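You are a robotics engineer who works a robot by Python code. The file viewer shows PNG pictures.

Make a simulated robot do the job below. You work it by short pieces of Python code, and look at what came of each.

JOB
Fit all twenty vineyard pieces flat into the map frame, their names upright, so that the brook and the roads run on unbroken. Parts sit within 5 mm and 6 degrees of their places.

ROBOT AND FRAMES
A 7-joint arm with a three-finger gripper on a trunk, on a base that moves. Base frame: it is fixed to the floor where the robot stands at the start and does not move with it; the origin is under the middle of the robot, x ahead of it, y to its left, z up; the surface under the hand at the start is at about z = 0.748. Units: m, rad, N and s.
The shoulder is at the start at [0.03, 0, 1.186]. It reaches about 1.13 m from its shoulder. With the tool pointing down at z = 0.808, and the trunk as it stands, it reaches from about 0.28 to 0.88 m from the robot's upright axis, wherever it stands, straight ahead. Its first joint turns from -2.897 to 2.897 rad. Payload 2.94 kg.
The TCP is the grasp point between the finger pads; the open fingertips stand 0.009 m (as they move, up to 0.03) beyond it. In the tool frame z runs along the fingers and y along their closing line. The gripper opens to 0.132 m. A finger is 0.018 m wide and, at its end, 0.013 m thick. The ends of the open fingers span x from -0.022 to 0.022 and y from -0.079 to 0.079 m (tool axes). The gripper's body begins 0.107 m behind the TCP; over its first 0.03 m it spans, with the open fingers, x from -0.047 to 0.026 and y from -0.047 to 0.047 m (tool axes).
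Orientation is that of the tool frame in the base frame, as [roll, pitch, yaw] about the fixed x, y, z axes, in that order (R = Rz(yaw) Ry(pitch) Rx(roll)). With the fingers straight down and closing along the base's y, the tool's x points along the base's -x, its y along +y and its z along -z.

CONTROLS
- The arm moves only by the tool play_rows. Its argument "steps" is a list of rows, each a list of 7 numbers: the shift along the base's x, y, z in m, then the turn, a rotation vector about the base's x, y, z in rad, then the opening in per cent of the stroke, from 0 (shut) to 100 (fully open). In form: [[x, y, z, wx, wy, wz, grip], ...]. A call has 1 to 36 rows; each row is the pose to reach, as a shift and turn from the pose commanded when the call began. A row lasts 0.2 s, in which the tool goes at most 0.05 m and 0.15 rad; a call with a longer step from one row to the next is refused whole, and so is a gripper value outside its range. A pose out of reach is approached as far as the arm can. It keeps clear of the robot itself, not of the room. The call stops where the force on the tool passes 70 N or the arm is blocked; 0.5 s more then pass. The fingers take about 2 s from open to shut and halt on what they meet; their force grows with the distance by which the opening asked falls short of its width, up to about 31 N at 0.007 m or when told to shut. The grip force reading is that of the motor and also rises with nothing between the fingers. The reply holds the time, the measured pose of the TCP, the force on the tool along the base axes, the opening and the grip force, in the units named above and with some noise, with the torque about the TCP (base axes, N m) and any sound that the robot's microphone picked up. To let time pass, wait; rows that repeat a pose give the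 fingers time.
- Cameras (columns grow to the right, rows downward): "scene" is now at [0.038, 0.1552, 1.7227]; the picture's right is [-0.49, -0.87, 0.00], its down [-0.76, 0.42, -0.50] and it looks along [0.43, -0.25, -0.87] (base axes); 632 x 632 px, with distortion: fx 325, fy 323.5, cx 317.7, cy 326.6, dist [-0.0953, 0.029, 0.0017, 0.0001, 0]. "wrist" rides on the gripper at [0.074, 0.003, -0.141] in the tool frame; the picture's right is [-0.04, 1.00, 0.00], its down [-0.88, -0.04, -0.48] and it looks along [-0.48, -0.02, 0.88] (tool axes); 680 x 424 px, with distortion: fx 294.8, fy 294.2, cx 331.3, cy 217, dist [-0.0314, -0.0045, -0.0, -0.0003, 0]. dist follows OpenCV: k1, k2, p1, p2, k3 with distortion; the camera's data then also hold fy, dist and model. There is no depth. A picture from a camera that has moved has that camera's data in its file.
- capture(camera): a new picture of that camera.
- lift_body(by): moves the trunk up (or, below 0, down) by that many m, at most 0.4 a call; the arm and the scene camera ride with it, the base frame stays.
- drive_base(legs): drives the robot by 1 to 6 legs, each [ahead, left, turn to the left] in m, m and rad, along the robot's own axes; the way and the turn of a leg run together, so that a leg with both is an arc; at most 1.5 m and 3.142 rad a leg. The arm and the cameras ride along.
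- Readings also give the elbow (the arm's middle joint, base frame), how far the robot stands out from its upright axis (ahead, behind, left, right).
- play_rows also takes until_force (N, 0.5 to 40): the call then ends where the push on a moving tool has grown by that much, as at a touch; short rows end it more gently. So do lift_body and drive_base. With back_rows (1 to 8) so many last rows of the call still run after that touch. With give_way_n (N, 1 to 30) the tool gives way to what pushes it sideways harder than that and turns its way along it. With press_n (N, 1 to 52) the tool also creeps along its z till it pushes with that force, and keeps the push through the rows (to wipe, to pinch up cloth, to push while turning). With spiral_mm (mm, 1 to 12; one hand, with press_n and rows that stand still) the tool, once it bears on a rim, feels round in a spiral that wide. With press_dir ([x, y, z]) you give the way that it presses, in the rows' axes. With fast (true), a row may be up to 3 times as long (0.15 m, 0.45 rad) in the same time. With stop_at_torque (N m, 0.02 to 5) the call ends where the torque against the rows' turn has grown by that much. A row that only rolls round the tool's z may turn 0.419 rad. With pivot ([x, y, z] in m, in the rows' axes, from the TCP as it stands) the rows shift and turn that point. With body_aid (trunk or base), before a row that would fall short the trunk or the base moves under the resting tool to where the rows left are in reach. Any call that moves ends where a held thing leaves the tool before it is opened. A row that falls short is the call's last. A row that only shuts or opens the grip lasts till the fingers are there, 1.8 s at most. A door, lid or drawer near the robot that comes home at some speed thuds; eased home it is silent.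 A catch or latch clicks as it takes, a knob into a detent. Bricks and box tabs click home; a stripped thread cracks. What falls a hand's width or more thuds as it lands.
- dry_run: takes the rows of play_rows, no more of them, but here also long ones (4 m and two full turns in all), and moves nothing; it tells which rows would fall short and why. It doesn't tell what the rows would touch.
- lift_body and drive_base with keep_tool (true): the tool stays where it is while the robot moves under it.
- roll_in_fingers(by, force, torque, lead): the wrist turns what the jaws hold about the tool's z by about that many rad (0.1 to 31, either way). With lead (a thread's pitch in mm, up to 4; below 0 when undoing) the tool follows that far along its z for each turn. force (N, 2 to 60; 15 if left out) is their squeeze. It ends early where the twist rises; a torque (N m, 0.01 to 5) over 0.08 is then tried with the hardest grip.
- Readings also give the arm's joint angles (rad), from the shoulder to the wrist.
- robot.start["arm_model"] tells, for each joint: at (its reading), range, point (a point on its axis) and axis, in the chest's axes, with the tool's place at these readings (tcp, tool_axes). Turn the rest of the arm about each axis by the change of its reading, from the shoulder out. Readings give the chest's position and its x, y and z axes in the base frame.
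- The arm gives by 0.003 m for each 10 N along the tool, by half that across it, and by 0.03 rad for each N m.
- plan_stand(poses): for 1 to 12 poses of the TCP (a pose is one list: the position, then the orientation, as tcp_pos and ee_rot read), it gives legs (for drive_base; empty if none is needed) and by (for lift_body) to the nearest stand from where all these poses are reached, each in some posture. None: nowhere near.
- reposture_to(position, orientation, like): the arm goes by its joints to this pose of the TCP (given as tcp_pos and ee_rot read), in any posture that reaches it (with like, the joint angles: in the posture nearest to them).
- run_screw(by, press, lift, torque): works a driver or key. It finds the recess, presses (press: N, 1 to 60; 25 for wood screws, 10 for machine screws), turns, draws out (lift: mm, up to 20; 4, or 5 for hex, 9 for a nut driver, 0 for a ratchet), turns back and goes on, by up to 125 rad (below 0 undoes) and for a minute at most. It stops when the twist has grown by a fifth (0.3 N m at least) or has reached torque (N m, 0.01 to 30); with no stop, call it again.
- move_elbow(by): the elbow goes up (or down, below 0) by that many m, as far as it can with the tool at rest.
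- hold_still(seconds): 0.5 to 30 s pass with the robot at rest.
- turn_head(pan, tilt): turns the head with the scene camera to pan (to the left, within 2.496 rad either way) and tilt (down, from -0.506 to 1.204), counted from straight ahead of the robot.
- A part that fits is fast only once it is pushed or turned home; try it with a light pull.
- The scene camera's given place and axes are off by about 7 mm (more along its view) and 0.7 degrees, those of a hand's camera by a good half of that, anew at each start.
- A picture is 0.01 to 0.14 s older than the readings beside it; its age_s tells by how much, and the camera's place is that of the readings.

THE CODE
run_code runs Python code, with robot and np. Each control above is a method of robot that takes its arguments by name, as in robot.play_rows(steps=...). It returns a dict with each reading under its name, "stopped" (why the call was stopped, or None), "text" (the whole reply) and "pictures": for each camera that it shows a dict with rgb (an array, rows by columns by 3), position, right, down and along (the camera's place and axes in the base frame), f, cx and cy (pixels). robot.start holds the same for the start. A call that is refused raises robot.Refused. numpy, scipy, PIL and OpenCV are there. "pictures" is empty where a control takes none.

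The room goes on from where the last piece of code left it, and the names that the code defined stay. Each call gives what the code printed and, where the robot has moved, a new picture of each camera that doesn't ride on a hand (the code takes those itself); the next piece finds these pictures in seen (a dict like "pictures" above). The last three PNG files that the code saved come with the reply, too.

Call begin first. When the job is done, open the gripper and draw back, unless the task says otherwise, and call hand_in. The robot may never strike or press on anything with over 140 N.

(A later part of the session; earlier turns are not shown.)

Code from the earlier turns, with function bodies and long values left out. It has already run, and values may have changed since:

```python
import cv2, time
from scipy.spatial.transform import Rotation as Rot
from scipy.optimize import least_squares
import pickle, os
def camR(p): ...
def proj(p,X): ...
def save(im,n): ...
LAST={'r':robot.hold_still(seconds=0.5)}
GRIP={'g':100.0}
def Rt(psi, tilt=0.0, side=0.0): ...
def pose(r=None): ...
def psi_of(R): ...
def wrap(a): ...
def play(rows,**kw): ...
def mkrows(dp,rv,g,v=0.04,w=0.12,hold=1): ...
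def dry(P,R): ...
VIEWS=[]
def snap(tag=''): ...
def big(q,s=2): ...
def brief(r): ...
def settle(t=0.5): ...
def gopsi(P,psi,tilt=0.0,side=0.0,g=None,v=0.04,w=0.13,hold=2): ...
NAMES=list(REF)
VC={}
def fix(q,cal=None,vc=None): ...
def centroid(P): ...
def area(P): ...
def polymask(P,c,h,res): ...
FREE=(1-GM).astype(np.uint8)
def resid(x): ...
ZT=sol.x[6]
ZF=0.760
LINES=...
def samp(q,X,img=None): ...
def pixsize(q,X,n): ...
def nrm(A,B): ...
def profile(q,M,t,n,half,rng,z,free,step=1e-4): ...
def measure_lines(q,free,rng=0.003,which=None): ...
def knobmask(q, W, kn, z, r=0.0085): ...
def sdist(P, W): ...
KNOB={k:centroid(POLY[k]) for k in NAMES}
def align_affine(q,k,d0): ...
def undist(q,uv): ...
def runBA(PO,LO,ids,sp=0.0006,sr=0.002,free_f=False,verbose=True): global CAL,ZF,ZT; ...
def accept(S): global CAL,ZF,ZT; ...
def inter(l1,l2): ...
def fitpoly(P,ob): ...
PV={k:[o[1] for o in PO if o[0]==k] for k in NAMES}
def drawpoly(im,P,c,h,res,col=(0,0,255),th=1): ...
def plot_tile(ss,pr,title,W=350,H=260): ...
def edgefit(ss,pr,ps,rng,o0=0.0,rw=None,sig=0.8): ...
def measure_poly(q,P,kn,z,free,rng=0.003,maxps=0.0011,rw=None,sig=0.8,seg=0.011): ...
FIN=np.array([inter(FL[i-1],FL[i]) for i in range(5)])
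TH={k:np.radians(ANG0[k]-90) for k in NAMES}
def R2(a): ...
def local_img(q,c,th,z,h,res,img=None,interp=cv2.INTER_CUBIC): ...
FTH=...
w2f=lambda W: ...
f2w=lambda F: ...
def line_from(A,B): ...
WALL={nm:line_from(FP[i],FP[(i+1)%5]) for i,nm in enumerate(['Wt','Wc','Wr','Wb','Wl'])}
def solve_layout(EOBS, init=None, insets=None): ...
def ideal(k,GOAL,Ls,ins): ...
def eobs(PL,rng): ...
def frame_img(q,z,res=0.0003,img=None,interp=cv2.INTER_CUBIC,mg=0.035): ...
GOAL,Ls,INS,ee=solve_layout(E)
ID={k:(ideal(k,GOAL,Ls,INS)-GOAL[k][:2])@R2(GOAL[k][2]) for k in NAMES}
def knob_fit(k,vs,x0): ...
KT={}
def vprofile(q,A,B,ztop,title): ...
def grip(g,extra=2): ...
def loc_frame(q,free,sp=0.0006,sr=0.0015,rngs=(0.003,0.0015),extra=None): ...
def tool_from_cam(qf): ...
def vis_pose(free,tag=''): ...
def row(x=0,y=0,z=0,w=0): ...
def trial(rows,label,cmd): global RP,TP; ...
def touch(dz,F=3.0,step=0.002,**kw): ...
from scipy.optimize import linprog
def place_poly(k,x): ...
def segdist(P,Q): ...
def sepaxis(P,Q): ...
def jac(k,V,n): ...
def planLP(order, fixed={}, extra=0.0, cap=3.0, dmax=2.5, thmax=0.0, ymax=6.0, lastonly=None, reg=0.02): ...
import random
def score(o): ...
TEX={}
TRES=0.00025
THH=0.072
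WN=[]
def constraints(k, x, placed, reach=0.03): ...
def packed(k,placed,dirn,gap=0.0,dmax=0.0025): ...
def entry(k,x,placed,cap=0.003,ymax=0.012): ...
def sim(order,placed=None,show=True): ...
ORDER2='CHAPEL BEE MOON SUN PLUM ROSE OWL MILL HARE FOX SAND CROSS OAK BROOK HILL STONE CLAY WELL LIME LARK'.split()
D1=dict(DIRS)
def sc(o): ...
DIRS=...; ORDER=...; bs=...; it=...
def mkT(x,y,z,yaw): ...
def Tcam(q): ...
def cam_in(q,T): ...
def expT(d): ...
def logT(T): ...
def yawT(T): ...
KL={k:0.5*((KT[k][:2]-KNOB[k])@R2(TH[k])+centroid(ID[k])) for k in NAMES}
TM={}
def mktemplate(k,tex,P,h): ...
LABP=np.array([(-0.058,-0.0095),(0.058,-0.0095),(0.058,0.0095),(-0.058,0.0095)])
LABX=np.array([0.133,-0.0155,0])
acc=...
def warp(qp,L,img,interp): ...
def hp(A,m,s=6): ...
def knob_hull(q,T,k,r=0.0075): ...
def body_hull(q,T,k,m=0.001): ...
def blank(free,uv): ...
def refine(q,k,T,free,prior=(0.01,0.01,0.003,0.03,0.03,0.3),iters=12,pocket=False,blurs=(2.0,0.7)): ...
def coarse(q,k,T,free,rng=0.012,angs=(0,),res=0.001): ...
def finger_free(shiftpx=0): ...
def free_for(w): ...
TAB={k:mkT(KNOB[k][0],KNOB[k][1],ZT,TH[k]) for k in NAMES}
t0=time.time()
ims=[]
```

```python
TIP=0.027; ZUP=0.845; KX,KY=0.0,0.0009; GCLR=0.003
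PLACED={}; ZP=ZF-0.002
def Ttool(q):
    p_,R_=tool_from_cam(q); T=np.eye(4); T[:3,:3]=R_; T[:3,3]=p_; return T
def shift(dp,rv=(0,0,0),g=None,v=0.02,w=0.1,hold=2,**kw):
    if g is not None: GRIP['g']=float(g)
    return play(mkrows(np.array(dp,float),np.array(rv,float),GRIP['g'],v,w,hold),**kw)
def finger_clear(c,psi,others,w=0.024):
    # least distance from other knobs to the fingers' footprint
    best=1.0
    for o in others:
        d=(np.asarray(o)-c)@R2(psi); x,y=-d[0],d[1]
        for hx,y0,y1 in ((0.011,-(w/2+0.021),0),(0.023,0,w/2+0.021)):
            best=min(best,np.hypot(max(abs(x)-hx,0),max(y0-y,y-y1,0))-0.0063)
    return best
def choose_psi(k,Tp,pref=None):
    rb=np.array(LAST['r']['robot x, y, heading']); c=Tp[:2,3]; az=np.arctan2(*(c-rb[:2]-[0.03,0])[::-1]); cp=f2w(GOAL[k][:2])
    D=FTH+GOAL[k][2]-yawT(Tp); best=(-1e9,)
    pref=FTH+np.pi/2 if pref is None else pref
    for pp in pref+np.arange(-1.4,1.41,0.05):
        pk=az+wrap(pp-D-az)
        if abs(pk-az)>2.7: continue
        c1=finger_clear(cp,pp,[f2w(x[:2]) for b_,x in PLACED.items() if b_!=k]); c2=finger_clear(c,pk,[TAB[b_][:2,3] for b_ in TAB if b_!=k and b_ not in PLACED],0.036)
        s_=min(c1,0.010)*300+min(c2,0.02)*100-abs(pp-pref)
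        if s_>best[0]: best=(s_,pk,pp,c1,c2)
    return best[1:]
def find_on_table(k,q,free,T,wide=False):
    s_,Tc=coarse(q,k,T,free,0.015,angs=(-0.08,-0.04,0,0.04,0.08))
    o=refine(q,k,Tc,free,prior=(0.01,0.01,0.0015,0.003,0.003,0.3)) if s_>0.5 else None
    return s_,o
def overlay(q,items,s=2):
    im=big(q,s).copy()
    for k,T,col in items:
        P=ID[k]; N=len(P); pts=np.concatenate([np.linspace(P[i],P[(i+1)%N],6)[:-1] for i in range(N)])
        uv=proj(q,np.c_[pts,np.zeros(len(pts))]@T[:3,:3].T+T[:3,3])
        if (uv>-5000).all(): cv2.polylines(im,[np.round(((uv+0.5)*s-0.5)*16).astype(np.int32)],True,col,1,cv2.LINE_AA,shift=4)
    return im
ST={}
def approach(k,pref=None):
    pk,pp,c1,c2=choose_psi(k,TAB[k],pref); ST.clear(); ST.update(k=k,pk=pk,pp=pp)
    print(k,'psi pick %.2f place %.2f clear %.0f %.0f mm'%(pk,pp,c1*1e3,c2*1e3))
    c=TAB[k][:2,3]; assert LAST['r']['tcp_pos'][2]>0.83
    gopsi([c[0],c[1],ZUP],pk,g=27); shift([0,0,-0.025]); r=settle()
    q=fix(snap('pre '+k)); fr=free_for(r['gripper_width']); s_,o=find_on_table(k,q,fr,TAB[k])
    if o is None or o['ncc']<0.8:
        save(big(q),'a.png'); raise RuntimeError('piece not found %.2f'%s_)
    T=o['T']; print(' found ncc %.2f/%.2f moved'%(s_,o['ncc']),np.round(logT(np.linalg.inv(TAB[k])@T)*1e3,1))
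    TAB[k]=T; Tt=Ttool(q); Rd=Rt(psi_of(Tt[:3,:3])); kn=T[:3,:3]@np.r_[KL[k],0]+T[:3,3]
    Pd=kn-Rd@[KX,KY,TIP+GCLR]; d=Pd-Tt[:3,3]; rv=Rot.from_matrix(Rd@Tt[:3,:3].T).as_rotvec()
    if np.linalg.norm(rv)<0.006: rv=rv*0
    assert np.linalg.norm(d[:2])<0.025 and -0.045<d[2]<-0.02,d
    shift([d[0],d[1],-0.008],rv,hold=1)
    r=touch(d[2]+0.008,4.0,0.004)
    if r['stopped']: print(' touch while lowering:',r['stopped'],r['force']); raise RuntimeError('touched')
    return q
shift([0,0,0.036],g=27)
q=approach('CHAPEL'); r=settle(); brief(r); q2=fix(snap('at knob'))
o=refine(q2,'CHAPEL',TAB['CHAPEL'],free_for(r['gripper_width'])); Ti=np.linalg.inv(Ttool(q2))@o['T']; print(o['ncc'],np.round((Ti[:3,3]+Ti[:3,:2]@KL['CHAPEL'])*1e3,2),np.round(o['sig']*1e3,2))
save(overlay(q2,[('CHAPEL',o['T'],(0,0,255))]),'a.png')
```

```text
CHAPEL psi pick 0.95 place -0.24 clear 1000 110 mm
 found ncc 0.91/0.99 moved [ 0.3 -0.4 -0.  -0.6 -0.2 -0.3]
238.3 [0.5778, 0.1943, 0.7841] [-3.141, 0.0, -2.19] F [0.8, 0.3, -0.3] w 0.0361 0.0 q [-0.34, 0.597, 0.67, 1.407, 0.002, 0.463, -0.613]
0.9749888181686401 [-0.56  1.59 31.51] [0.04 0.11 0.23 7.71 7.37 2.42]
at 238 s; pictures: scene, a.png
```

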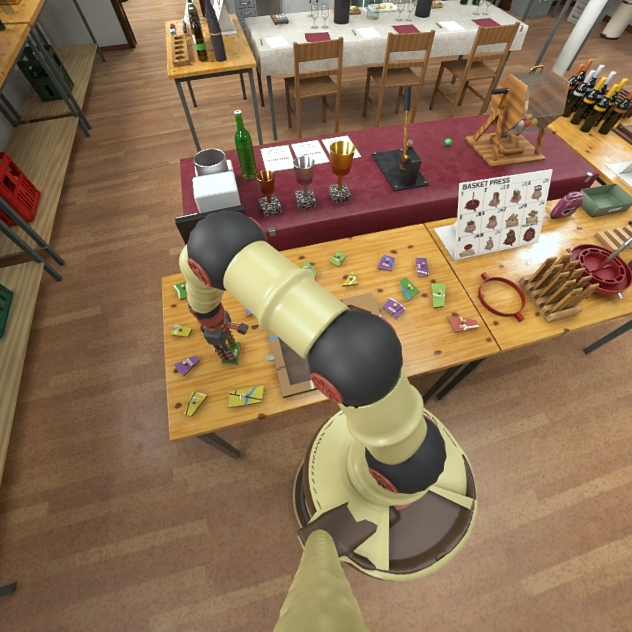

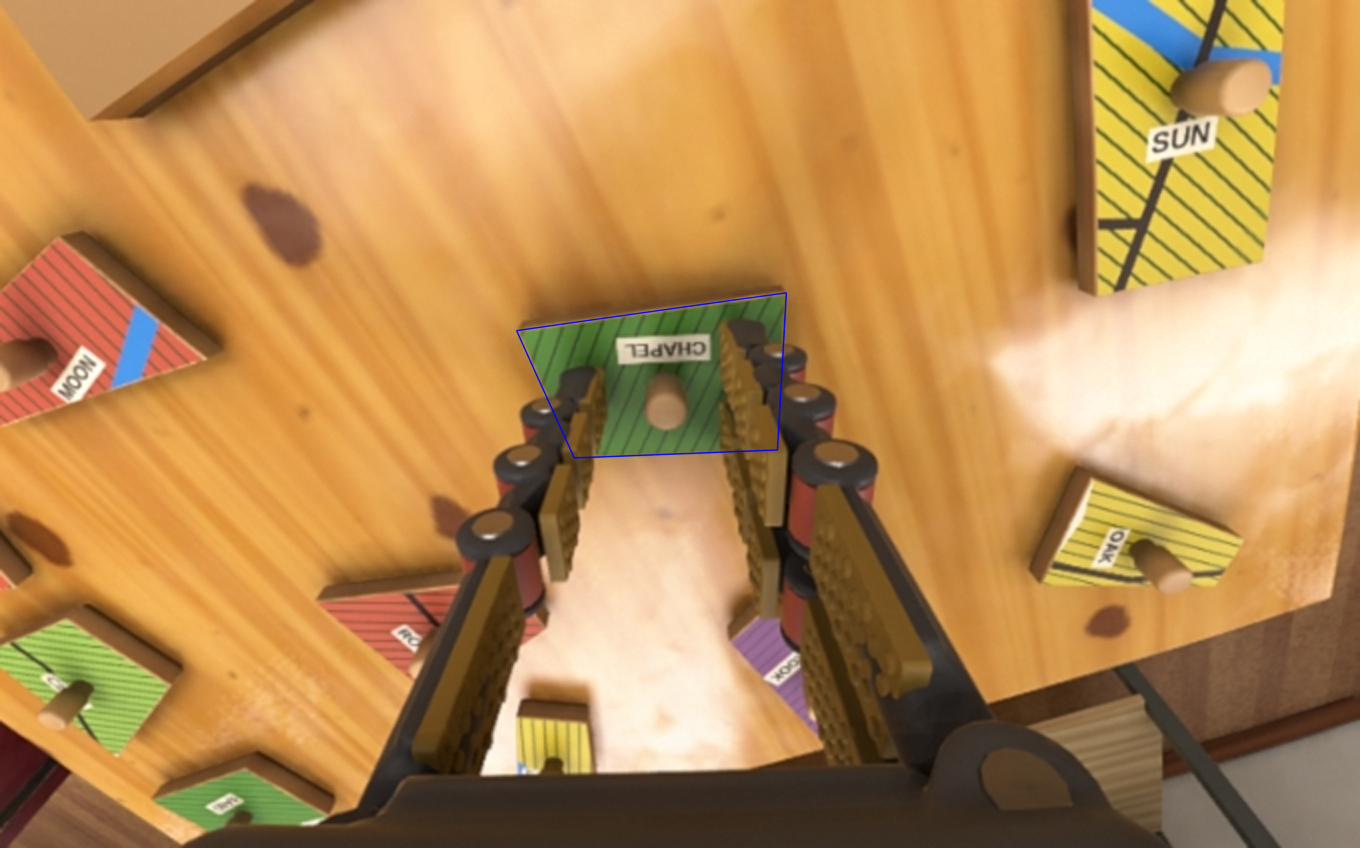

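```python
def inhand(q,k,Ti,free,prior=(0.003,0.003,0.002,0.02,0.02,0.1),pocket=False):
    Tt=Ttool(q); o=refine(q,k,Tt@Ti,free,prior=prior,pocket=pocket); return np.linalg.inv(Tt)@o['T'],o
def show_ti(k,Ti,o): 
    print('  in hand: knob',np.round((Ti[:3,3]+Ti[:3,:2]@KL[k])*1e3,2),'tilt',np.round(Ti[:2,2]*1e3,1),'yaw %.1f'%(np.arctan2(Ti[1,0],Ti[0,0])*1e3),'ncc %.2f n %d'%(o['ncc'],o['n']),'sig',np.round(o['sig']*1e3,2))
show_ti('CHAPEL',Ti,o)
shift([0,0,-0.0012])
r=grip(8,1); brief(r); r=grip(0,2); r=settle(); brief(r)
q=fix(snap('gripped')); fr=free_for(0.0117); Ti,o=inhand(q,'CHAPEL',Ti,fr); show_ti('CHAPEL',Ti,o)
shift([0,0,0.01],v=0.005,hold=0); r=shift([0,0,0.05]); r=settle(); brief(r)
q2=fix(snap('lifted')); Ti,o2=inhand(q2,'CHAPEL',Ti,fr); show_ti('CHAPEL',Ti,o2); ST['Ti']=Ti
a_=overlay(q,[('CHAPEL',o['T'],(0,0,255))],4)[400:1200,960:1700]; b_=overlay(q2,[('CHAPEL',o2['T'],(0,0,255))],4)[400:1200,960:1700]
save(np.hstack([a_,b_]),'a.png')
```

```text
in hand: knob [-0.56  1.59 31.51] tilt [-16.5  -1.2] yaw -1564.9 ncc 0.97 n 4312 sig [0.04 0.11 0.23 7.71 7.37 2.42]
240.2 [0.5782, 0.1948, 0.7845] [-3.141, -0.002, -2.19] F [0.2, 0.0, -0.9] w 0.0117 1.4 q [-0.34, 0.6, 0.67, 1.403, 0.0, 0.463, -0.611]
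241.9 [0.5779, 0.1945, 0.7828] [3.139, -0.004, -2.189] F [-0.8, 0.2, -0.7] w 0.011 28.6 q [-0.342, 0.602, 0.668, 1.401, -0.002, 0.466, -0.609]
  in hand: knob [-0.19  1.4  29.64] tilt [-9.9  2.9] yaw -1580.3 ncc 0.97 n 3664 sig [0.04 0.1  0.23 8.92 6.06 2.21]
244.7 [0.5764, 0.1953, 0.8432] [3.139, -0.004, -2.189] F [-0.2, -0.8, -1.5] w 0.011 28.3 q [-0.342, 0.496, 0.642, 1.461, -0.002, 0.541, -0.607]
  in hand: knob [-0.2   1.4  29.62] tilt [-9.   2.4] yaw -1581.3 ncc 0.98 n 3658 sig [0.04 0.1  0.23 8.55 6.11 2.23]
at 245 s; pictures: scene, a.png
```

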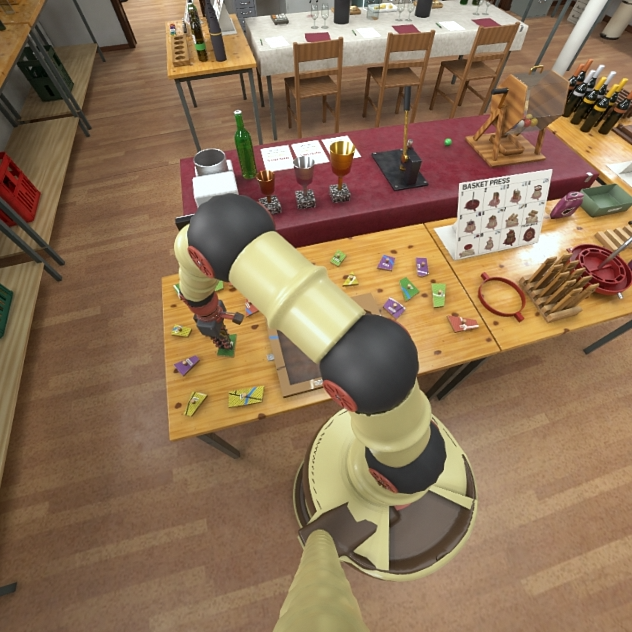

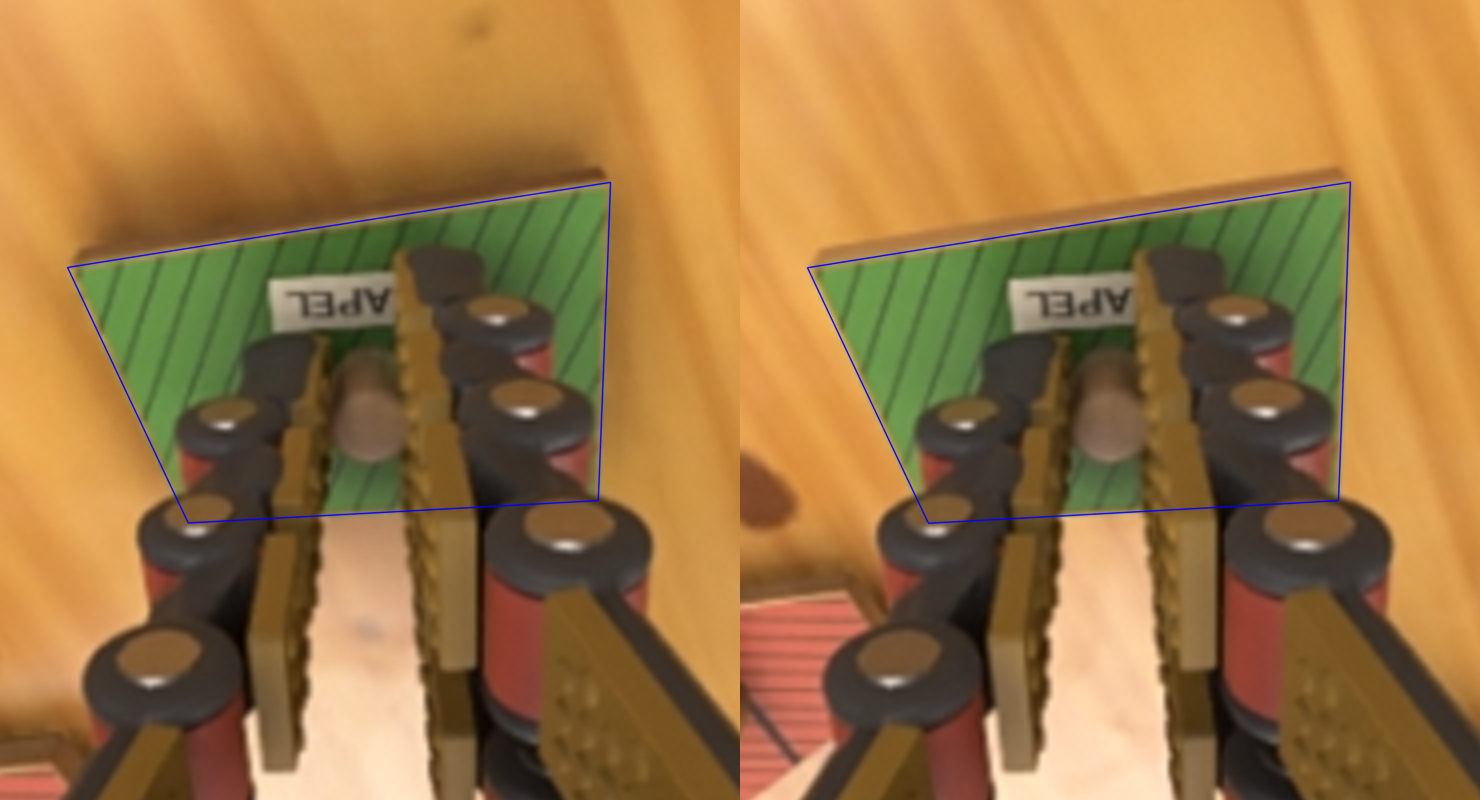

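```python
KY=0.0014
def Tplaced(x,z=None): 
    w=f2w(x[:2]); return mkT(w[0],w[1],ZP if z is None else z,FTH+x[2])
def xplaced(T): return np.r_[w2f(T[:2,3]),wrap(yawT(T)-FTH)]
BASE=np.eye(4)   # correction of the readings after the base has moved
def snap(tag=''):
    q=robot.capture(camera='wrist')['pictures']['wrist']
    q=dict(q); q['tag']=tag; r=LAST['r']
    q['position']=BASE[:3,:3]@q['position']+BASE[:3,3]
    for n in ('right','down','along'): q[n]=BASE[:3,:3]@q[n]
    q['tcp']=np.array(r['tcp_pos']); q['rot']=np.array(r['ee_rot']); q['gw']=r['gripper_width']; q['q']=r['joint angles']; q['id']=len(VIEWS)
    VIEWS.append(q); pickle.dump(q,open('view%04d.pkl'%q['id'],'wb'))
    return q
def sqrtH(H):
    w,V=np.linalg.eigh(H); return (V*np.sqrt(np.maximum(w,0))).T
def scene(q,held=None,loose=(),update=True,sp=0.0007,sr=0.0015,verbose=True,rng0=0.003):
    vc=np.zeros(6); qf=fix(q,vc=vc); base=free_for(0.0117 if held else q['gw'])
    LA=np.array([L['A'] for L in LINES]); LN=np.array([nrm(L['A'],L['B'])[1] for L in LINES])
    X={k:x.copy() for k,x in PLACED.items()}; meas={}
    for pas,rng in enumerate((rng0,0.0015)):
        qf=fix(q,vc=vc); free=base.copy()
        if held: blank(free,body_hull(qf,Ttool(qf)@held[1],held[0],0.002))
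        for k,x in X.items(): blank(free,knob_hull(qf,Tplaced(x),k,0.008))
        fe=free.copy()
        for k,x in X.items(): blank(fe,body_hull(qf,Tplaced(x),k,0.003))
        lo=measure_lines(qf,fe,rng,range(5))+measure_lines(qf,free,rng,range(5,13))
        if pas==0 or not meas:
            for k in list(X)+['LABEL']:
                T=Tplaced(LABX,ZF) if k=='LABEL' else Tplaced(X[k]); d=T[:3,3]-qf['position']
                if np.linalg.norm(d[:2])/abs(d[2])>1.25: continue
                o=refine(qf,k,T,free,prior=(0.004,0.004,0.002,0.01,0.01,0.04),pocket=k!='LABEL')
                if o is not None and o['ncc']>0.75 and o['n']>900: meas[k]=(np.linalg.inv(Tcam(qf))@o['T'],sqrtH(o['H']),o)
        ks=[k for k in meas if k!='LABEL']
        if lo: ll=np.array([o[0] for o in lo]); nn=undist(q,[o[2] for o in lo]); lp=np.array([o[3] for o in lo])
        rob=lambda r_,c:np.sign(r_)*np.sqrt(c*c*np.log1p(r_**2/c/c))
        def f(v,parts=False):
            qq=fix(q,vc=v[:6]); Tc=Tcam(qq); out=[v[:3]/sp,v[3:6]/sr]; rl=np.zeros(0); pr={}
            if lo:
                d=nn@Tc[:3,:3].T; C=Tc[:3,3]; W=C[:2]+d[:,:2]*((ZF-C[2])/d[:,2])[:,None]; rl=((W-LA[ll])*LN[ll]).sum(1)/lp
                out.append(rob(rl/0.12,10 if pas==0 else 2))
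            for k in meas:
                if k=='LABEL': T=Tplaced(LABX,ZF)
                else:
                    dx=v[6+3*ks.index(k):9+3*ks.index(k)]; T=Tplaced(PLACED[k]+dx)
                    out.append(dx/[0.003,0.003,0.03] if k in loose else rob(dx/[0.00012,0.00012,0.002],1.5))
                e=meas[k][1]@logT(np.linalg.inv(Tc@meas[k][0])@T)/2.5; pr[k]=np.linalg.norm(e); out.append(rob(e,3))
            return (rl,pr) if parts else np.concatenate(out)
        v0=np.r_[vc,np.concatenate([X[k]-PLACED[k] for k in ks]) if ks else []]
        so=least_squares(f,v0,x_scale=1e-3,max_nfev=40); vc=so.x[:6]
        for i,k in enumerate(ks): X[k]=PLACED[k]+so.x[6+3*i:9+3*i]
    rl,pr=f(so.x,True); VC[q['id']]=vc; qf=fix(q); mv=[]
    for k in ks:
        dx=X[k]-PLACED[k]
        if k in loose or np.linalg.norm(dx[:2])>0.00025 or abs(dx[2])>0.005: mv.append('%s %s'%(k,np.round(dx*1e3,2)))
    bad=[(k,round(v_,1)) for k,v_ in pr.items() if v_>5]
    if verbose: print('  scene v%d: %d lines %.2f px, %d/%d pieces, vc'%(q['id'],len(lo),np.median(abs(rl)) if lo else 0,len(ks),len(X)),np.round(vc*1e3,1),'moved' if mv else '',*mv,'misfit' if bad else '',*bad)
    if update:
        for k in ks: PLACED[k]=X[k]
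    return qf,meas
def gaps(k,x,reach=0.004): return {c:round(float(g_)*1e3,2) for n,g_,c in constraints(k,x,PLACED,reach)}
def observe(tag=''):
    k=ST['k']; r=settle(); q=snap(tag+' '+k); qf,_=scene(q,held=(k,ST['Ti']))
    Tt=Ttool(qf); T0=Tt@ST['Ti']; fr=free_for(0.0117).copy()
    for b_,x in PLACED.items():
        if np.linalg.norm(Tplaced(x)[:2,3]-qf['position'][:2])<np.linalg.norm(T0[:2,3]-qf['position'][:2]) and T0[2,3]<ZP+0.02: blank(fr,knob_hull(qf,Tplaced(x),b_,0.008))
    Ti,o=inhand(qf,k,ST['Ti'],fr,prior=(0.002,0.002,0.0005,0.003,0.003,0.05),pocket=T0[2,3]<ZF-0.0005)
    assert o['ncc']>0.75,('held piece not recognised',o['ncc'])
    slip=logT(np.linalg.inv(ST['Ti'])@Ti); ST['Ti']=Ti; T=Tt@Ti; x=xplaced(T); ST.update(T=T,Tt=Tt,x=x,q=qf)
    print(' %s: off goal'%tag,np.round((x-GOAL[k])*1e3,2),'above rest %.2f'%((T[2,3]-ZP)*1e3),'tilt',np.round(T[:2,2]*1e3,1),'slip',np.round(slip[[0,1,2,5]]*1e3,2),'ncc %.2f'%o['ncc'],'F',r['force'],gaps(k,x))
    return x
def delta_to(x,z,yawtol=0.0035,tilttol=0.008):
    T=ST['T']; Td=Tplaced(x,z); rv=Rot.from_matrix(Td[:3,:3]@T[:3,:3].T).as_rotvec()
    if abs(rv[2])<yawtol and np.linalg.norm(rv[:2])<tilttol: rv=rv*0
    Rn=Rot.from_rotvec(rv).as_matrix(); p_=ST['Tt'][:3,3]
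    return Td[:3,3]+Rn@(p_-T[:3,3])-p_,rv
def replan():
    k=ST['k']; ST['xf']=packed(k,PLACED,DIRS[k],GAP0); ST['xe'],ST['c']=entry(k,ST['xf'],PLACED)
GAP0=0.0
def carry():
    k=ST['k']; replan(); print(' target',np.round((ST['xf']-GOAL[k])*1e3,2),'entry',np.round((ST['xe']-ST['xf'])*1e3,1),'room %.2f'%ST['c'])
    Td=np.linalg.inv(BASE)@Tplaced(ST['xe'])@np.linalg.inv(ST['Ti']); ps=ST['pp']+wrap(psi_of(Td[:3,:3])-ST['pp'])
    gopsi([Td[0,3],Td[1,3],ZUP],ps); shift([0,0,-0.02]); observe('high')
    replan(); d,rv=delta_to(ST['xe'],ZF+0.0103+0.003); assert np.linalg.norm(d[:2])<0.008 and np.linalg.norm(rv)<0.06,(d,rv)
    shift([d[0],d[1],-0.002],rv,hold=0); r=touch(d[2]+0.002,4.0,0.004)
    assert not r['stopped'],r['stopped']
    observe('hover')
def scene_img(s=2):
    it=[(k,Tplaced(x),(0,255,255)) for k,x in PLACED.items()]
    if ST.get('k') not in PLACED and 'T' in ST: it.append((ST['k'],ST['T'],(0,0,255)))
    return overlay(ST['q'],it,s)
carry(); save(scene_img(),'a.png')
```

```text
target [-0.69  0.69  0.  ] entry [ 3. -3.  0.] room 3.00
  scene v118: 17 lines 0.05 px, 0/0 pieces, vc [ 0.3 -0.8 -1.   0.2  0.1  0.9]  
 high: off goal [ 2.19 -1.06  6.13] above rest 36.48 tilt [6.2 0.8] slip [-0.03 -0.03 -0.01  2.66] ncc 0.97 F [-0.4, -0.7, 0.0] {'Wt': 1.54, 'Wl': 2.71}
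  scene v119: 16 lines 0.03 px, 0/0 pieces, vc [-0.2 -0.2 -1.   1.2  0.1  0.8]  
 hover: off goal [ 3.48 -2.26 -2.  ] above rest 14.70 tilt [5.1 1.6] slip [ 0.    0.02 -0.    0.67] ncc 0.97 F [0.3, -0.4, 0.3] {'Wt': 2.87}
at 252 s; pictures: scene, a.png
```

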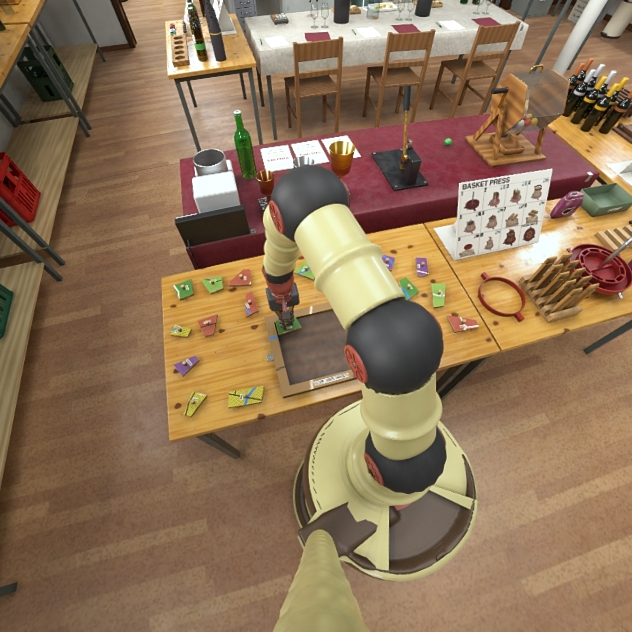

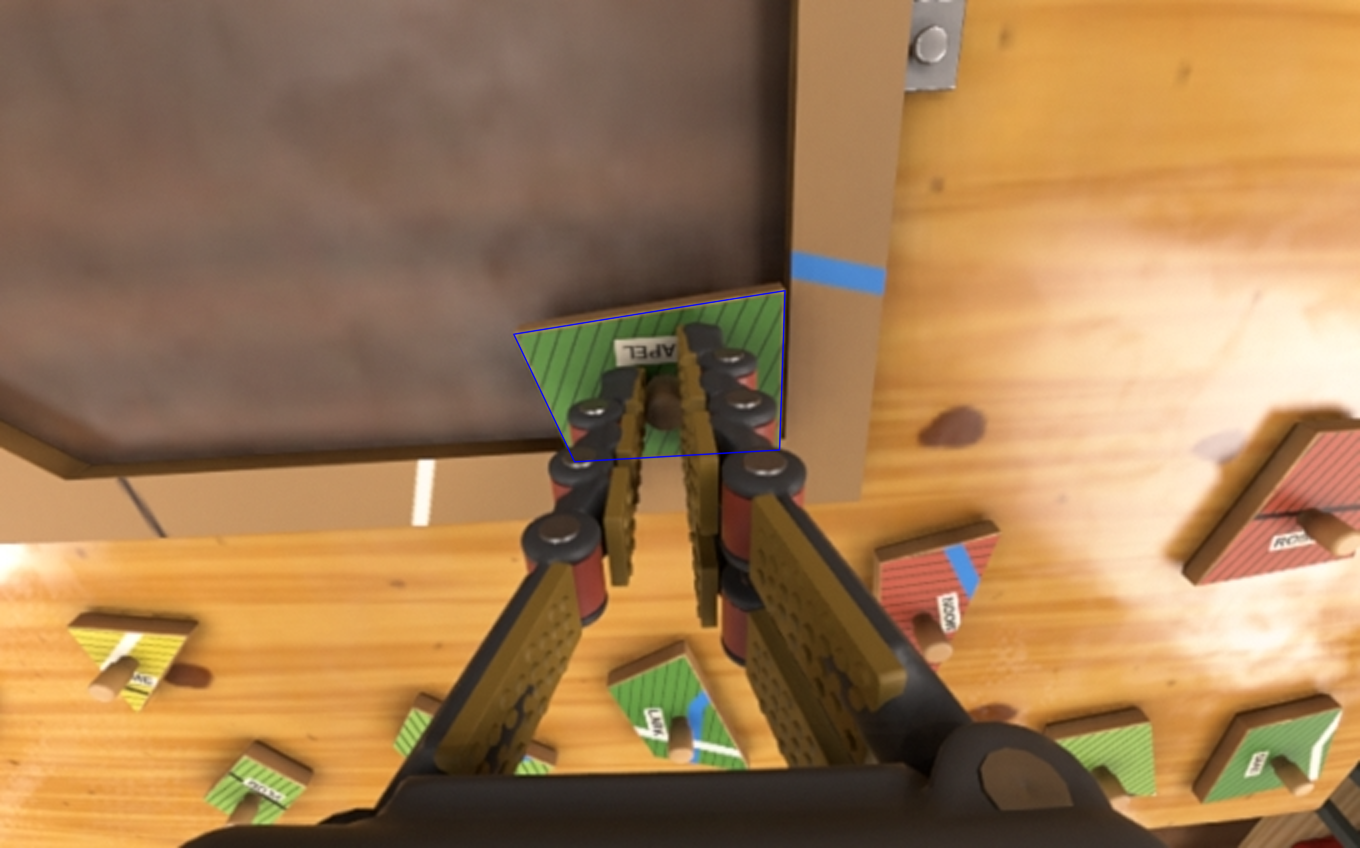

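```python
r=touch(-0.019,3.0,0.0015); print(r['stopped'],r['force']); observe('floor')
shift([0,0,0.0012]); observe('raised')
d,rv=delta_to(ST['xf'],ST['T'][2,3]); print(d,rv); shift(d,rv,v=0.001); observe('slid')
save(scene_img(),'a.png')
```

```text
stopped in row 12: the force on the tool changed by as much as was asked; the commanded pose now lies on the row's line, as far along as the tool got [0.8, 0.6, -0.9]
  scene v120: 16 lines 0.03 px, 0/0 pieces, vc [ 0.5 -0.4 -1.2  1.  -0.7  0.3]  
 floor: off goal [ 2.61 -2.48  1.6 ] above rest 2.00 tilt [7.7 0.5] slip [ 0.    0.02 -0.03  3.22] ncc 0.97 F [-0.1, 0.6, -0.6] {'Wt': 3.11, 'Wl': 3.26}
  scene v121: 16 lines 0.03 px, 0/0 pieces, vc [-0.2 -0.5 -0.3  0.2 -0.3  0.3]  
 raised: off goal [ 1.81 -1.72  1.6 ] above rest 2.27 tilt [6.3 0.2] slip [ 0.   -0.01  0.01  0.21] ncc 0.96 F [0.2, -0.2, -0.6] {'Wt': 2.36, 'Wl': 2.46}
[0.0029271  0.00186581 0.        ] [ 0. -0. -0.]
  scene v122: 16 lines 0.03 px, 0/0 pieces, vc [-0.2 -0.6 -0.4  0.9 -0.3  1.1]  
 slid: off goal [-0.46  0.3   2.8 ] above rest 2.08 tilt [ 7.1 -0.1] slip [-0.01 -0.01  0.05  1.15] ncc 0.96 F [0.7, 0.1, -0.4] {'Wt': 0.3, 'Wl': 0.15}
at 258 s; pictures: scene, a.png
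```

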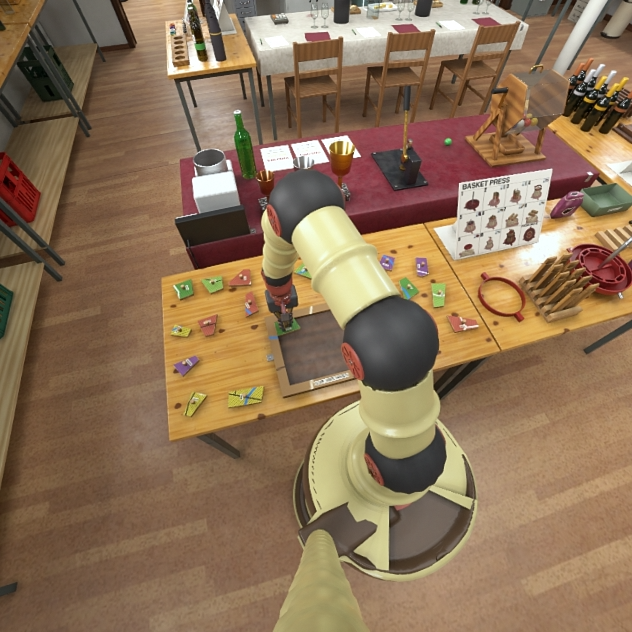

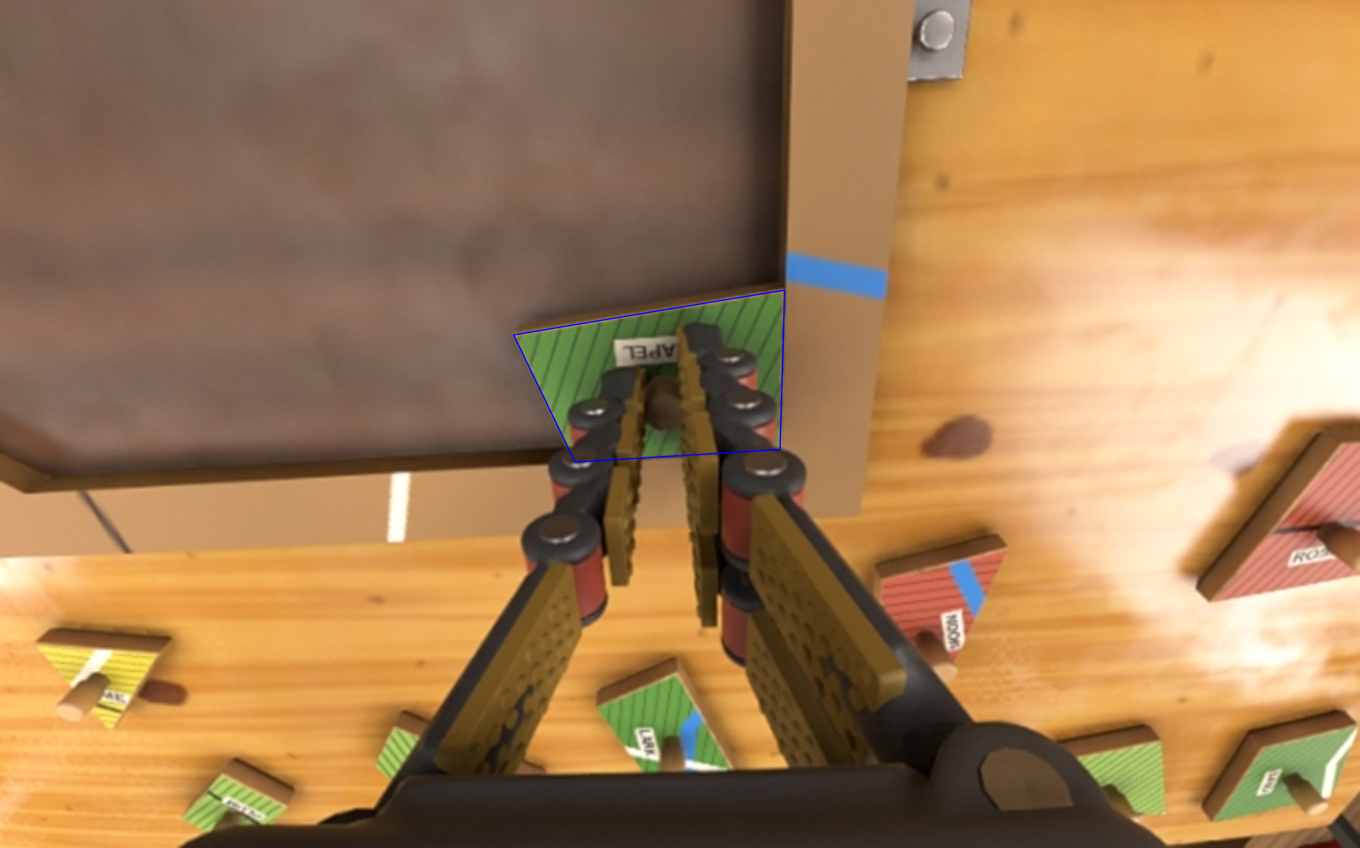

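```python
for i in range(2):
    shift([0,0,-0.0011]); observe('down')
shift([0,0,0.0022]); observe('up')
for i in range(2):
    d=R2(FTH)@np.array([-0.0008,0.0008]); shift([d[0],d[1],0]); observe('push'); print(LAST['r']['ft_torque'])
```

```text
scene v123: 16 lines 0.04 px, 0/0 pieces, vc [-0.3 -0.6 -0.5  0.8 -0.2  1.1]  
 down: off goal [-0.6  -0.02  2.48] above rest 1.81 tilt [ 7.2 -1. ] slip [ 0.01  0.01 -0.02  0.1 ] ncc 0.97 F [0.0, -0.4, 1.4] {'Wt': 0.63, 'Wl': 0.02}
  scene v124: 16 lines 0.02 px, 0/0 pieces, vc [-0.3 -0.5 -0.4  0.9 -0.2  1.1]  
 down: off goal [-0.6  -0.05  2.9 ] above rest 1.70 tilt [ 8.6 -1.3] slip [ 0.   -0.01  0.    0.77] ncc 0.97 F [0.3, -0.1, 6.7] {'Wt': 0.64, 'Wl': 0.01}
  scene v125: 16 lines 0.03 px, 0/0 pieces, vc [ 0.9  0.5  0.4 -0.1 -1.1 -0. ]  
 up: off goal [-0.56  0.06  4.39] above rest 1.87 tilt [ 8.4 -2.4] slip [-0.01 -0.01  0.03  0.68] ncc 0.97 F [-0.8, 0.0, 1.8] {'Wt': 0.48, 'Wl': 0.01}
  scene v126: 16 lines 0.03 px, 0/0 pieces, vc [ 0.8  0.5  0.4  0.1 -1.1 -0. ]  
 push: off goal [-0.54  0.19  4.82] above rest 1.92 tilt [ 8.3 -2.8] slip [-0.   -0.02  0.02  0.33] ncc 0.97 F [-0.9, 0.7, 2.0] {'Wt': 0.34, 'Wl': 0.02}
[0.0, 0.05, -0.01]
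  scene v127: 16 lines 0.03 px, 0/0 pieces, vc [ 0.9  0.5  0.4 -0.1 -1.  -0. ]  
 push: off goal [-0.6   0.45  4.64] above rest 1.86 tilt [ 9.4 -2.2] slip [ 0.02  0.02 -0.03  0.13] ncc 0.97 F [-1.6, -1.9, 1.9] {'Wt': 0.09, 'Wl': -0.04}
[-0.03, 0.02, -0.01]
at 265 s; pictures: scene
```

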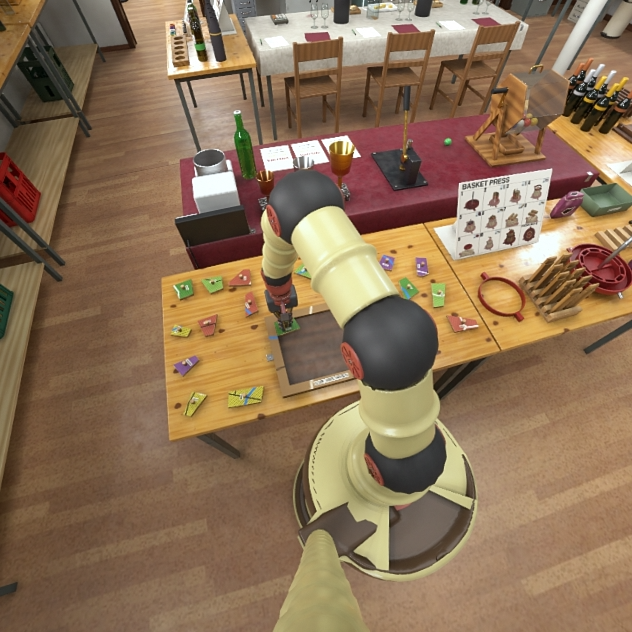

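```python
ZP=ZF-0.0002
def release():
    k=ST['k']; x=ST['x'].copy()
    r=grip(17,2); assert r['gripper_width']>0.02,r['gripper_width']
    shift([0,0,0.022],v=0.008,hold=0); shift([0,0,ZUP-0.01-LAST['r']['tcp_pos'][2]]); r=settle()
    PLACED[k]=x; q=snap('after '+k); qf,meas=scene(q,loose=(k,)); ST['q']=qf
    assert k in meas,'laid piece not seen'
    o=refine(qf,k,Tplaced(PLACED[k]),free_for(q['gw']),prior=(0.004,0.004,0.004,0.05,0.05,0.05))
    print(' LAID',k,'off goal',np.round((PLACED[k]-GOAL[k])*1e3,2),'dz %.2f'%((o['T'][2,3]-ZP)*1e3),'tilt',np.round(o['T'][:2,2]*1e3,1),'ncc %.2f'%o['ncc'],gaps(k,PLACED[k]))
    shift([0,0,0.01],hold=0)
    pickle.dump(dict(PLACED=PLACED,TAB=TAB),open('state.pkl','wb'))
release(); save(scene_img(),'a.png')
```

```text
scene v128: 17 lines 0.04 px, 1/1 pieces, vc [ 0.4  0.7  0.6  0.2 -0.5  0.9] moved CHAPEL [ 0.07 -0.17 -3.45] 
 LAID CHAPEL off goal [-0.53  0.28  1.19] dz -0.04 tilt [ 6.4 -2.1] ncc 0.99 {'Wt': 0.37, 'Wl': 0.12}
at 270 s; pictures: scene, a.png
```

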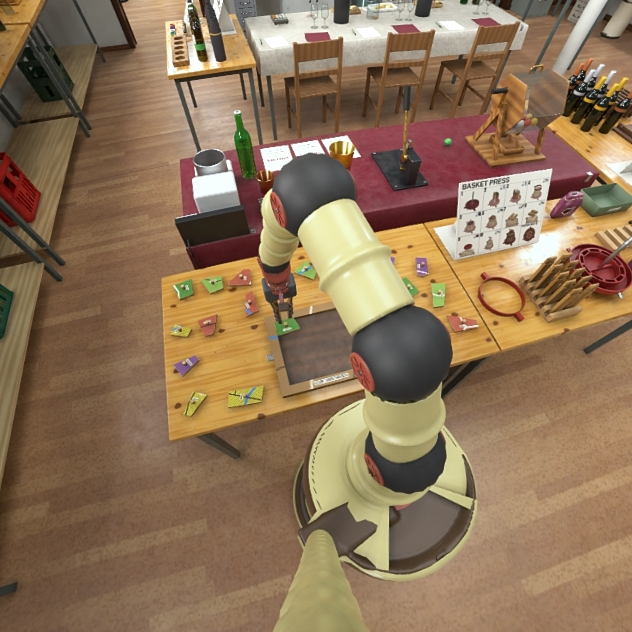

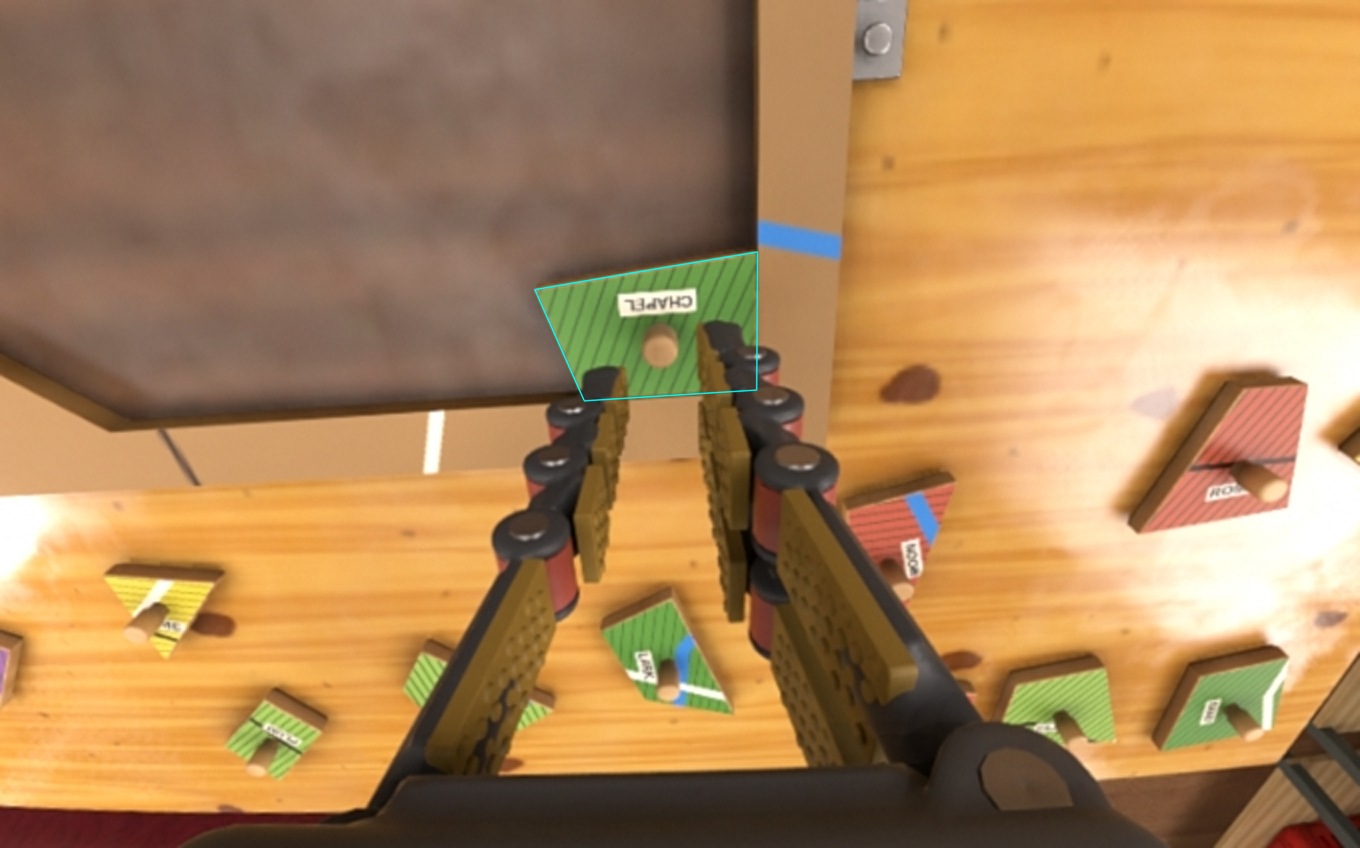

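```python
THK=0.012
def level_Ti(Ti,up):
    # turn the in-hand pose about the knob so that its normal is 'up' (tool axes)
    n=Ti[:3,2]; ax=np.cross(n,up); T=Ti.copy(); T[:3,:3]=Rot.from_rotvec(ax).as_matrix()@Ti[:3,:3]; return T
def grasp():
    k=ST['k']; grip(8,0); grip(0,2); r=settle(); assert 0.009<r['gripper_width']<0.014,r['gripper_width']
    up=pose()[1].T@[0,0,1.]
    shift([0,0,0.008],v=0.004,hold=0); shift([0,0,ZUP-LAST['r']['tcp_pos'][2]]); r=settle()
    q=fix(snap('lifted '+k)); fr=free_for(0.0117); Tt=Ttool(q)
    Ti=np.linalg.inv(ST['Tg'])@ST['Tp']; Ti[:3,3]=np.array([KX,KY,Ti[2,3]])-Ti[:3,:2]@KL[k]
    Ti1,o=inhand(q,k,Ti,fr); show_ti(k,Ti1,o); assert o['ncc']>0.8
    dt=np.linalg.norm(Ti1[:3,2]-up)
    if dt>0.03: print('  NOTE piece tilts in the hand by',dt); up=Ti1[:3,2]
    Ti,o=inhand(q,k,level_Ti(Ti1,up),fr,prior=(0.003,0.003,0.002,0.001,0.001,0.1)); ST['Ti']=Ti; ST['up']=up; ST['q']=q; ST['T']=o['T']
def approach(k,pref=None,Tp=None):
    Tp=TAB[k] if Tp is None else Tp
    pk,pp,c1,c2=choose_psi(k,Tp,pref); ST.clear(); ST.update(k=k,pk=pk,pp=pp)
    print(k,'psi pick %.2f place %.2f clear %.0f %.0f mm'%(pk,pp,c1*1e3,c2*1e3))
    c=(np.linalg.inv(BASE)@Tp)[:2,3]; assert LAST['r']['tcp_pos'][2]>0.83
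    gopsi([c[0],c[1],ZUP],pk,g=27); shift([0,0,-0.025]); r=settle()
    q=fix(snap('pre '+k)); fr=free_for(r['gripper_width']); s_,o=find_on_table(k,q,fr,Tp)
    if o is None or o['ncc']<0.8:
        save(big(q),'a.png'); raise RuntimeError('piece not found %.2f'%s_)
    T=o['T']; print(' found ncc %.2f/%.2f moved'%(s_,o['ncc']),np.round(logT(np.linalg.inv(Tp)@T)*1e3,1))
    TAB[k]=T; Tt=Ttool(q); Rd=Rt(psi_of(Tt[:3,:3])); kn=T[:3,:3]@np.r_[KL[k],0]+T[:3,3]
    Pd=kn-Rd@[KX,KY,TIP+GCLR]; d=Pd-Tt[:3,3]; rv=Rot.from_matrix(Rd@Tt[:3,:3].T).as_rotvec()
    if np.linalg.norm(rv)<0.006: rv=rv*0
    assert np.linalg.norm(d[:2])<0.025 and -0.045<d[2]<-0.02,d
    Tg=np.eye(4); Tg[:3,:3]=Rd; Tg[:3,3]=Pd; ST.update(Tg=Tg,Tp=T)
    shift([d[0],d[1],-0.008],rv,hold=1)
    r=touch(d[2]+0.008,4.0,0.004)
    if r['stopped']: print(' touch while lowering:',r['stopped'],r['force']); raise RuntimeError('touched')
def observe(tag=''):
    k=ST['k']; r=settle(); q=snap(tag+' '+k); qf,_=scene(q,held=(k,ST['Ti']),verbose=VERB)
    Tt=Ttool(qf); T0=Tt@ST['Ti']; fr=free_for(0.0117).copy()
    for b_,x in PLACED.items():
        if T0[2,3]<ZP+0.02: blank(fr,knob_hull(qf,Tplaced(x),b_,0.008))
    Ti,o=inhand(qf,k,level_Ti(ST['Ti'],ST['up']),fr,prior=(0.002,0.002,0.0005,0.001,0.001,0.05))
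    assert o['ncc']>0.75,('held piece not recognised',o['ncc'])
    slip=logT(np.linalg.inv(ST['Ti'])@Ti); ST['Ti']=Ti; T=Tt@Ti; x=xplaced(T); ST.update(T=T,Tt=Tt,x=x,q=qf,h=T[2,3]-ZP)
    print(' %s: off goal'%tag,np.round((x-GOAL[k])*1e3,2),'h %.2f'%(ST['h']*1e3),'tilt',np.round(T[:2,2]*1e3,0),'slip',np.round(slip[[0,1,2,5]]*1e3,1),'ncc %.2f'%o['ncc'],'F',r['force'],gaps(k,x,0.0035))
    return x
VERB=True
def carry():
    k=ST['k']; replan(); print(' target',np.round((ST['xf']-GOAL[k])*1e3,2),'entry',np.round((ST['xe']-ST['xf'])*1e3,1),'room %.2f'%ST['c'])
    Td=np.linalg.inv(BASE)@Tplaced(ST['xe'])@np.linalg.inv(ST['Ti']); ps=ST['pp']+wrap(psi_of(Td[:3,:3])-ST['pp'])
    gopsi([Td[0,3],Td[1,3],ZUP],ps); shift([0,0,-0.018]); observe('high')
    replan(); d,rv=delta_to(ST['xe'],ZF+THK+0.002); assert np.linalg.norm(d[:2])<0.008 and np.linalg.norm(rv)<0.08,(d,rv)
    shift([d[0],d[1],-0.002],rv,hold=0); r=touch(d[2]+0.002,4.0,0.004)
    assert not r['stopped'],r['stopped']
    observe('hover')
def mingap(): return min([c[1] for c in constraints(ST['k'],ST['x'],PLACED,0.02)]+[0.02])*1e3
def insert(tries=4):
    for t in range(tries):
        for it in range(5):
            replan(); e=ST['x']-ST['xe']
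            if mingap()>min(1.5,ST['c']-0.4) and abs(e[2])<0.005: break
            d,rv=delta_to(ST['xe'],ZF+THK+0.002); d[:2]*=0.75
            play([list(np.r_[d[:2],0.002,rv])+[GRIP['g']]]*2+[list(np.r_[d,rv])+[GRIP['g']]]*2); observe('align')
        r=touch(-(ST['h']-0.0012),3.0,0.0015); observe('in' if not r['stopped'] else 'touched')
        if ST['h']<0.0028: return True
        print('  caught on an edge; lifting to try again'); shift([0,0,ZF+THK+0.002-ST['T'][2,3]],v=0.002); observe('hover')
    raise RuntimeError('could not insert')
def slide(over=0.0002,tol=0.00028):
    k=ST['k']
    for it in range(4):
        replan(); e=ST['xf']-ST['x']
        if it>0 and np.linalg.norm(e[:2])<tol*1.3 and abs(e[2])<0.0045: break
        F=np.array(LAST['r']['force'])
        if it>0 and np.linalg.norm(F[:2])>4.5 and abs(e[2])<0.0045: break
        dr=np.array(DIRS[k],float); tgt=ST['xf']+np.r_[over*dr,0]
        d,rv=delta_to(tgt,ZP+(0.0008 if it==0 else 0.0004))
        if np.linalg.norm(rv)>0 and np.linalg.norm(d[:2])>0.002:
            shift([0,0,0],rv,hold=0); rv=rv*0
        shift(d,rv,v=0.0015); observe('slid')
    if ST['h']>0.00025:
        shift([0,0,-ST['h']-0.0003]); observe('down')
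    assert ST['h']<0.001
def lay(k,pref=None):
    approach(k,pref); grasp(); carry(); insert(); slide(); release(); save(scene_img(),'a.png')
t0=time.time(); lay('OWL'); print(time.time()-t0)
```

```text
OWL psi pick -2.15 place -0.24 clear 161 86 mm
 found ncc 0.84/0.99 moved [-0.8  0.5  0.2 -0.4 -0.9  0.8]
  in hand: knob [-1.92  1.07 30.73] tilt [5.4 1.5] yaw -1499.4 ncc 0.99 n 4089 sig [0.02 0.04 0.11 4.7  3.25 1.19]
 target [-0.69 -0.69  0.  ] entry [3. 3. 0.] room 3.00
  scene v131: 24 lines 0.06 px, 0/1 pieces, vc [-0.3 -0.2 -0.5 -1.6  1.2  1. ]  
 high: off goal [ 1.09  4.58 -7.73] h 34.02 tilt [-2. -2.] slip [ 0.  -0.  -0.1 -8.6] ncc 0.98 F [0.1, 0.0, 0.0] {'Wl': 1.61}
  scene v132: 17 lines 0.09 px, 0/1 pieces, vc [ 0.2  0.5 -1.  -1.3  0.9  0.9]  
 hover: off goal [2.15 1.85 0.87] h 15.26 tilt [-1. -2.] slip [-0.  -0.  -0.  -0.1] ncc 0.97 F [-0.5, 0.3, -0.7] {'Wb': 2.5, 'Wl': 2.82}
  scene v133: 13 lines 0.06 px, 0/1 pieces, vc [ 0.7 -0.1 -1.2 -0.2 -1.2  0.2]  
 in: off goal [1.48 1.87 1.24] h 1.38 tilt [-2. -2.] slip [-0.  -0.   0.  -0.2] ncc 0.98 F [0.5, -0.1, -0.8] {'Wb': 2.5, 'Wl': 2.14}
  scene v134: 13 lines 0.07 px, 0/1 pieces, vc [ 0.7 -0.6 -1.3 -0.4 -0.1  1.9]  
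 slid: off goal [-0.12 -0.57  0.18] h 0.46 tilt [-3. -2.] slip [ 0.   0.  -0.  -1.8] ncc 0.97 F [1.0, 0.0, 0.7] {'Wb': 0.11, 'Wl': 0.56}
  scene v135: 12 lines 0.03 px, 0/1 pieces, vc [ 0.6 -0.2  0.1 -0.3 -0.1  0.1]  
 slid: off goal [-0.58 -0.6   0.62] h 0.46 tilt [-4. -2.] slip [ 0.   0.  -0.   0.3] ncc 0.98 F [3.1, -0.9, 0.4] {'Wb': 0.05, 'Wl': 0.09}
  scene v136: 13 lines 0.08 px, 0/1 pieces, vc [ 0.5 -0.1  0.2 -0.6 -0.3  0. ]  
 down: off goal [-0.66 -0.59  0.47] h 0.38 tilt [-4. -1.] slip [ 0.  -0.   0.   0.2] ncc 0.97 F [1.8, -0.9, 2.0] {'Wb': 0.07, 'Wl': 0.02}
  scene v137: 21 lines 0.04 px, 2/2 pieces, vc [-0.1  0.  -0.1 -1.7  2.3  0.6] moved OWL [ 0.29  0.08 -1.38] 
 LAID OWL off goal [-0.36 -0.52 -0.91] dz 0.08 tilt [1.8 4.2] ncc 0.99 {'Wb': 0.13, 'Wl': 0.3}
53.73912286758423
at 305 s; pictures: scene, a.png
```

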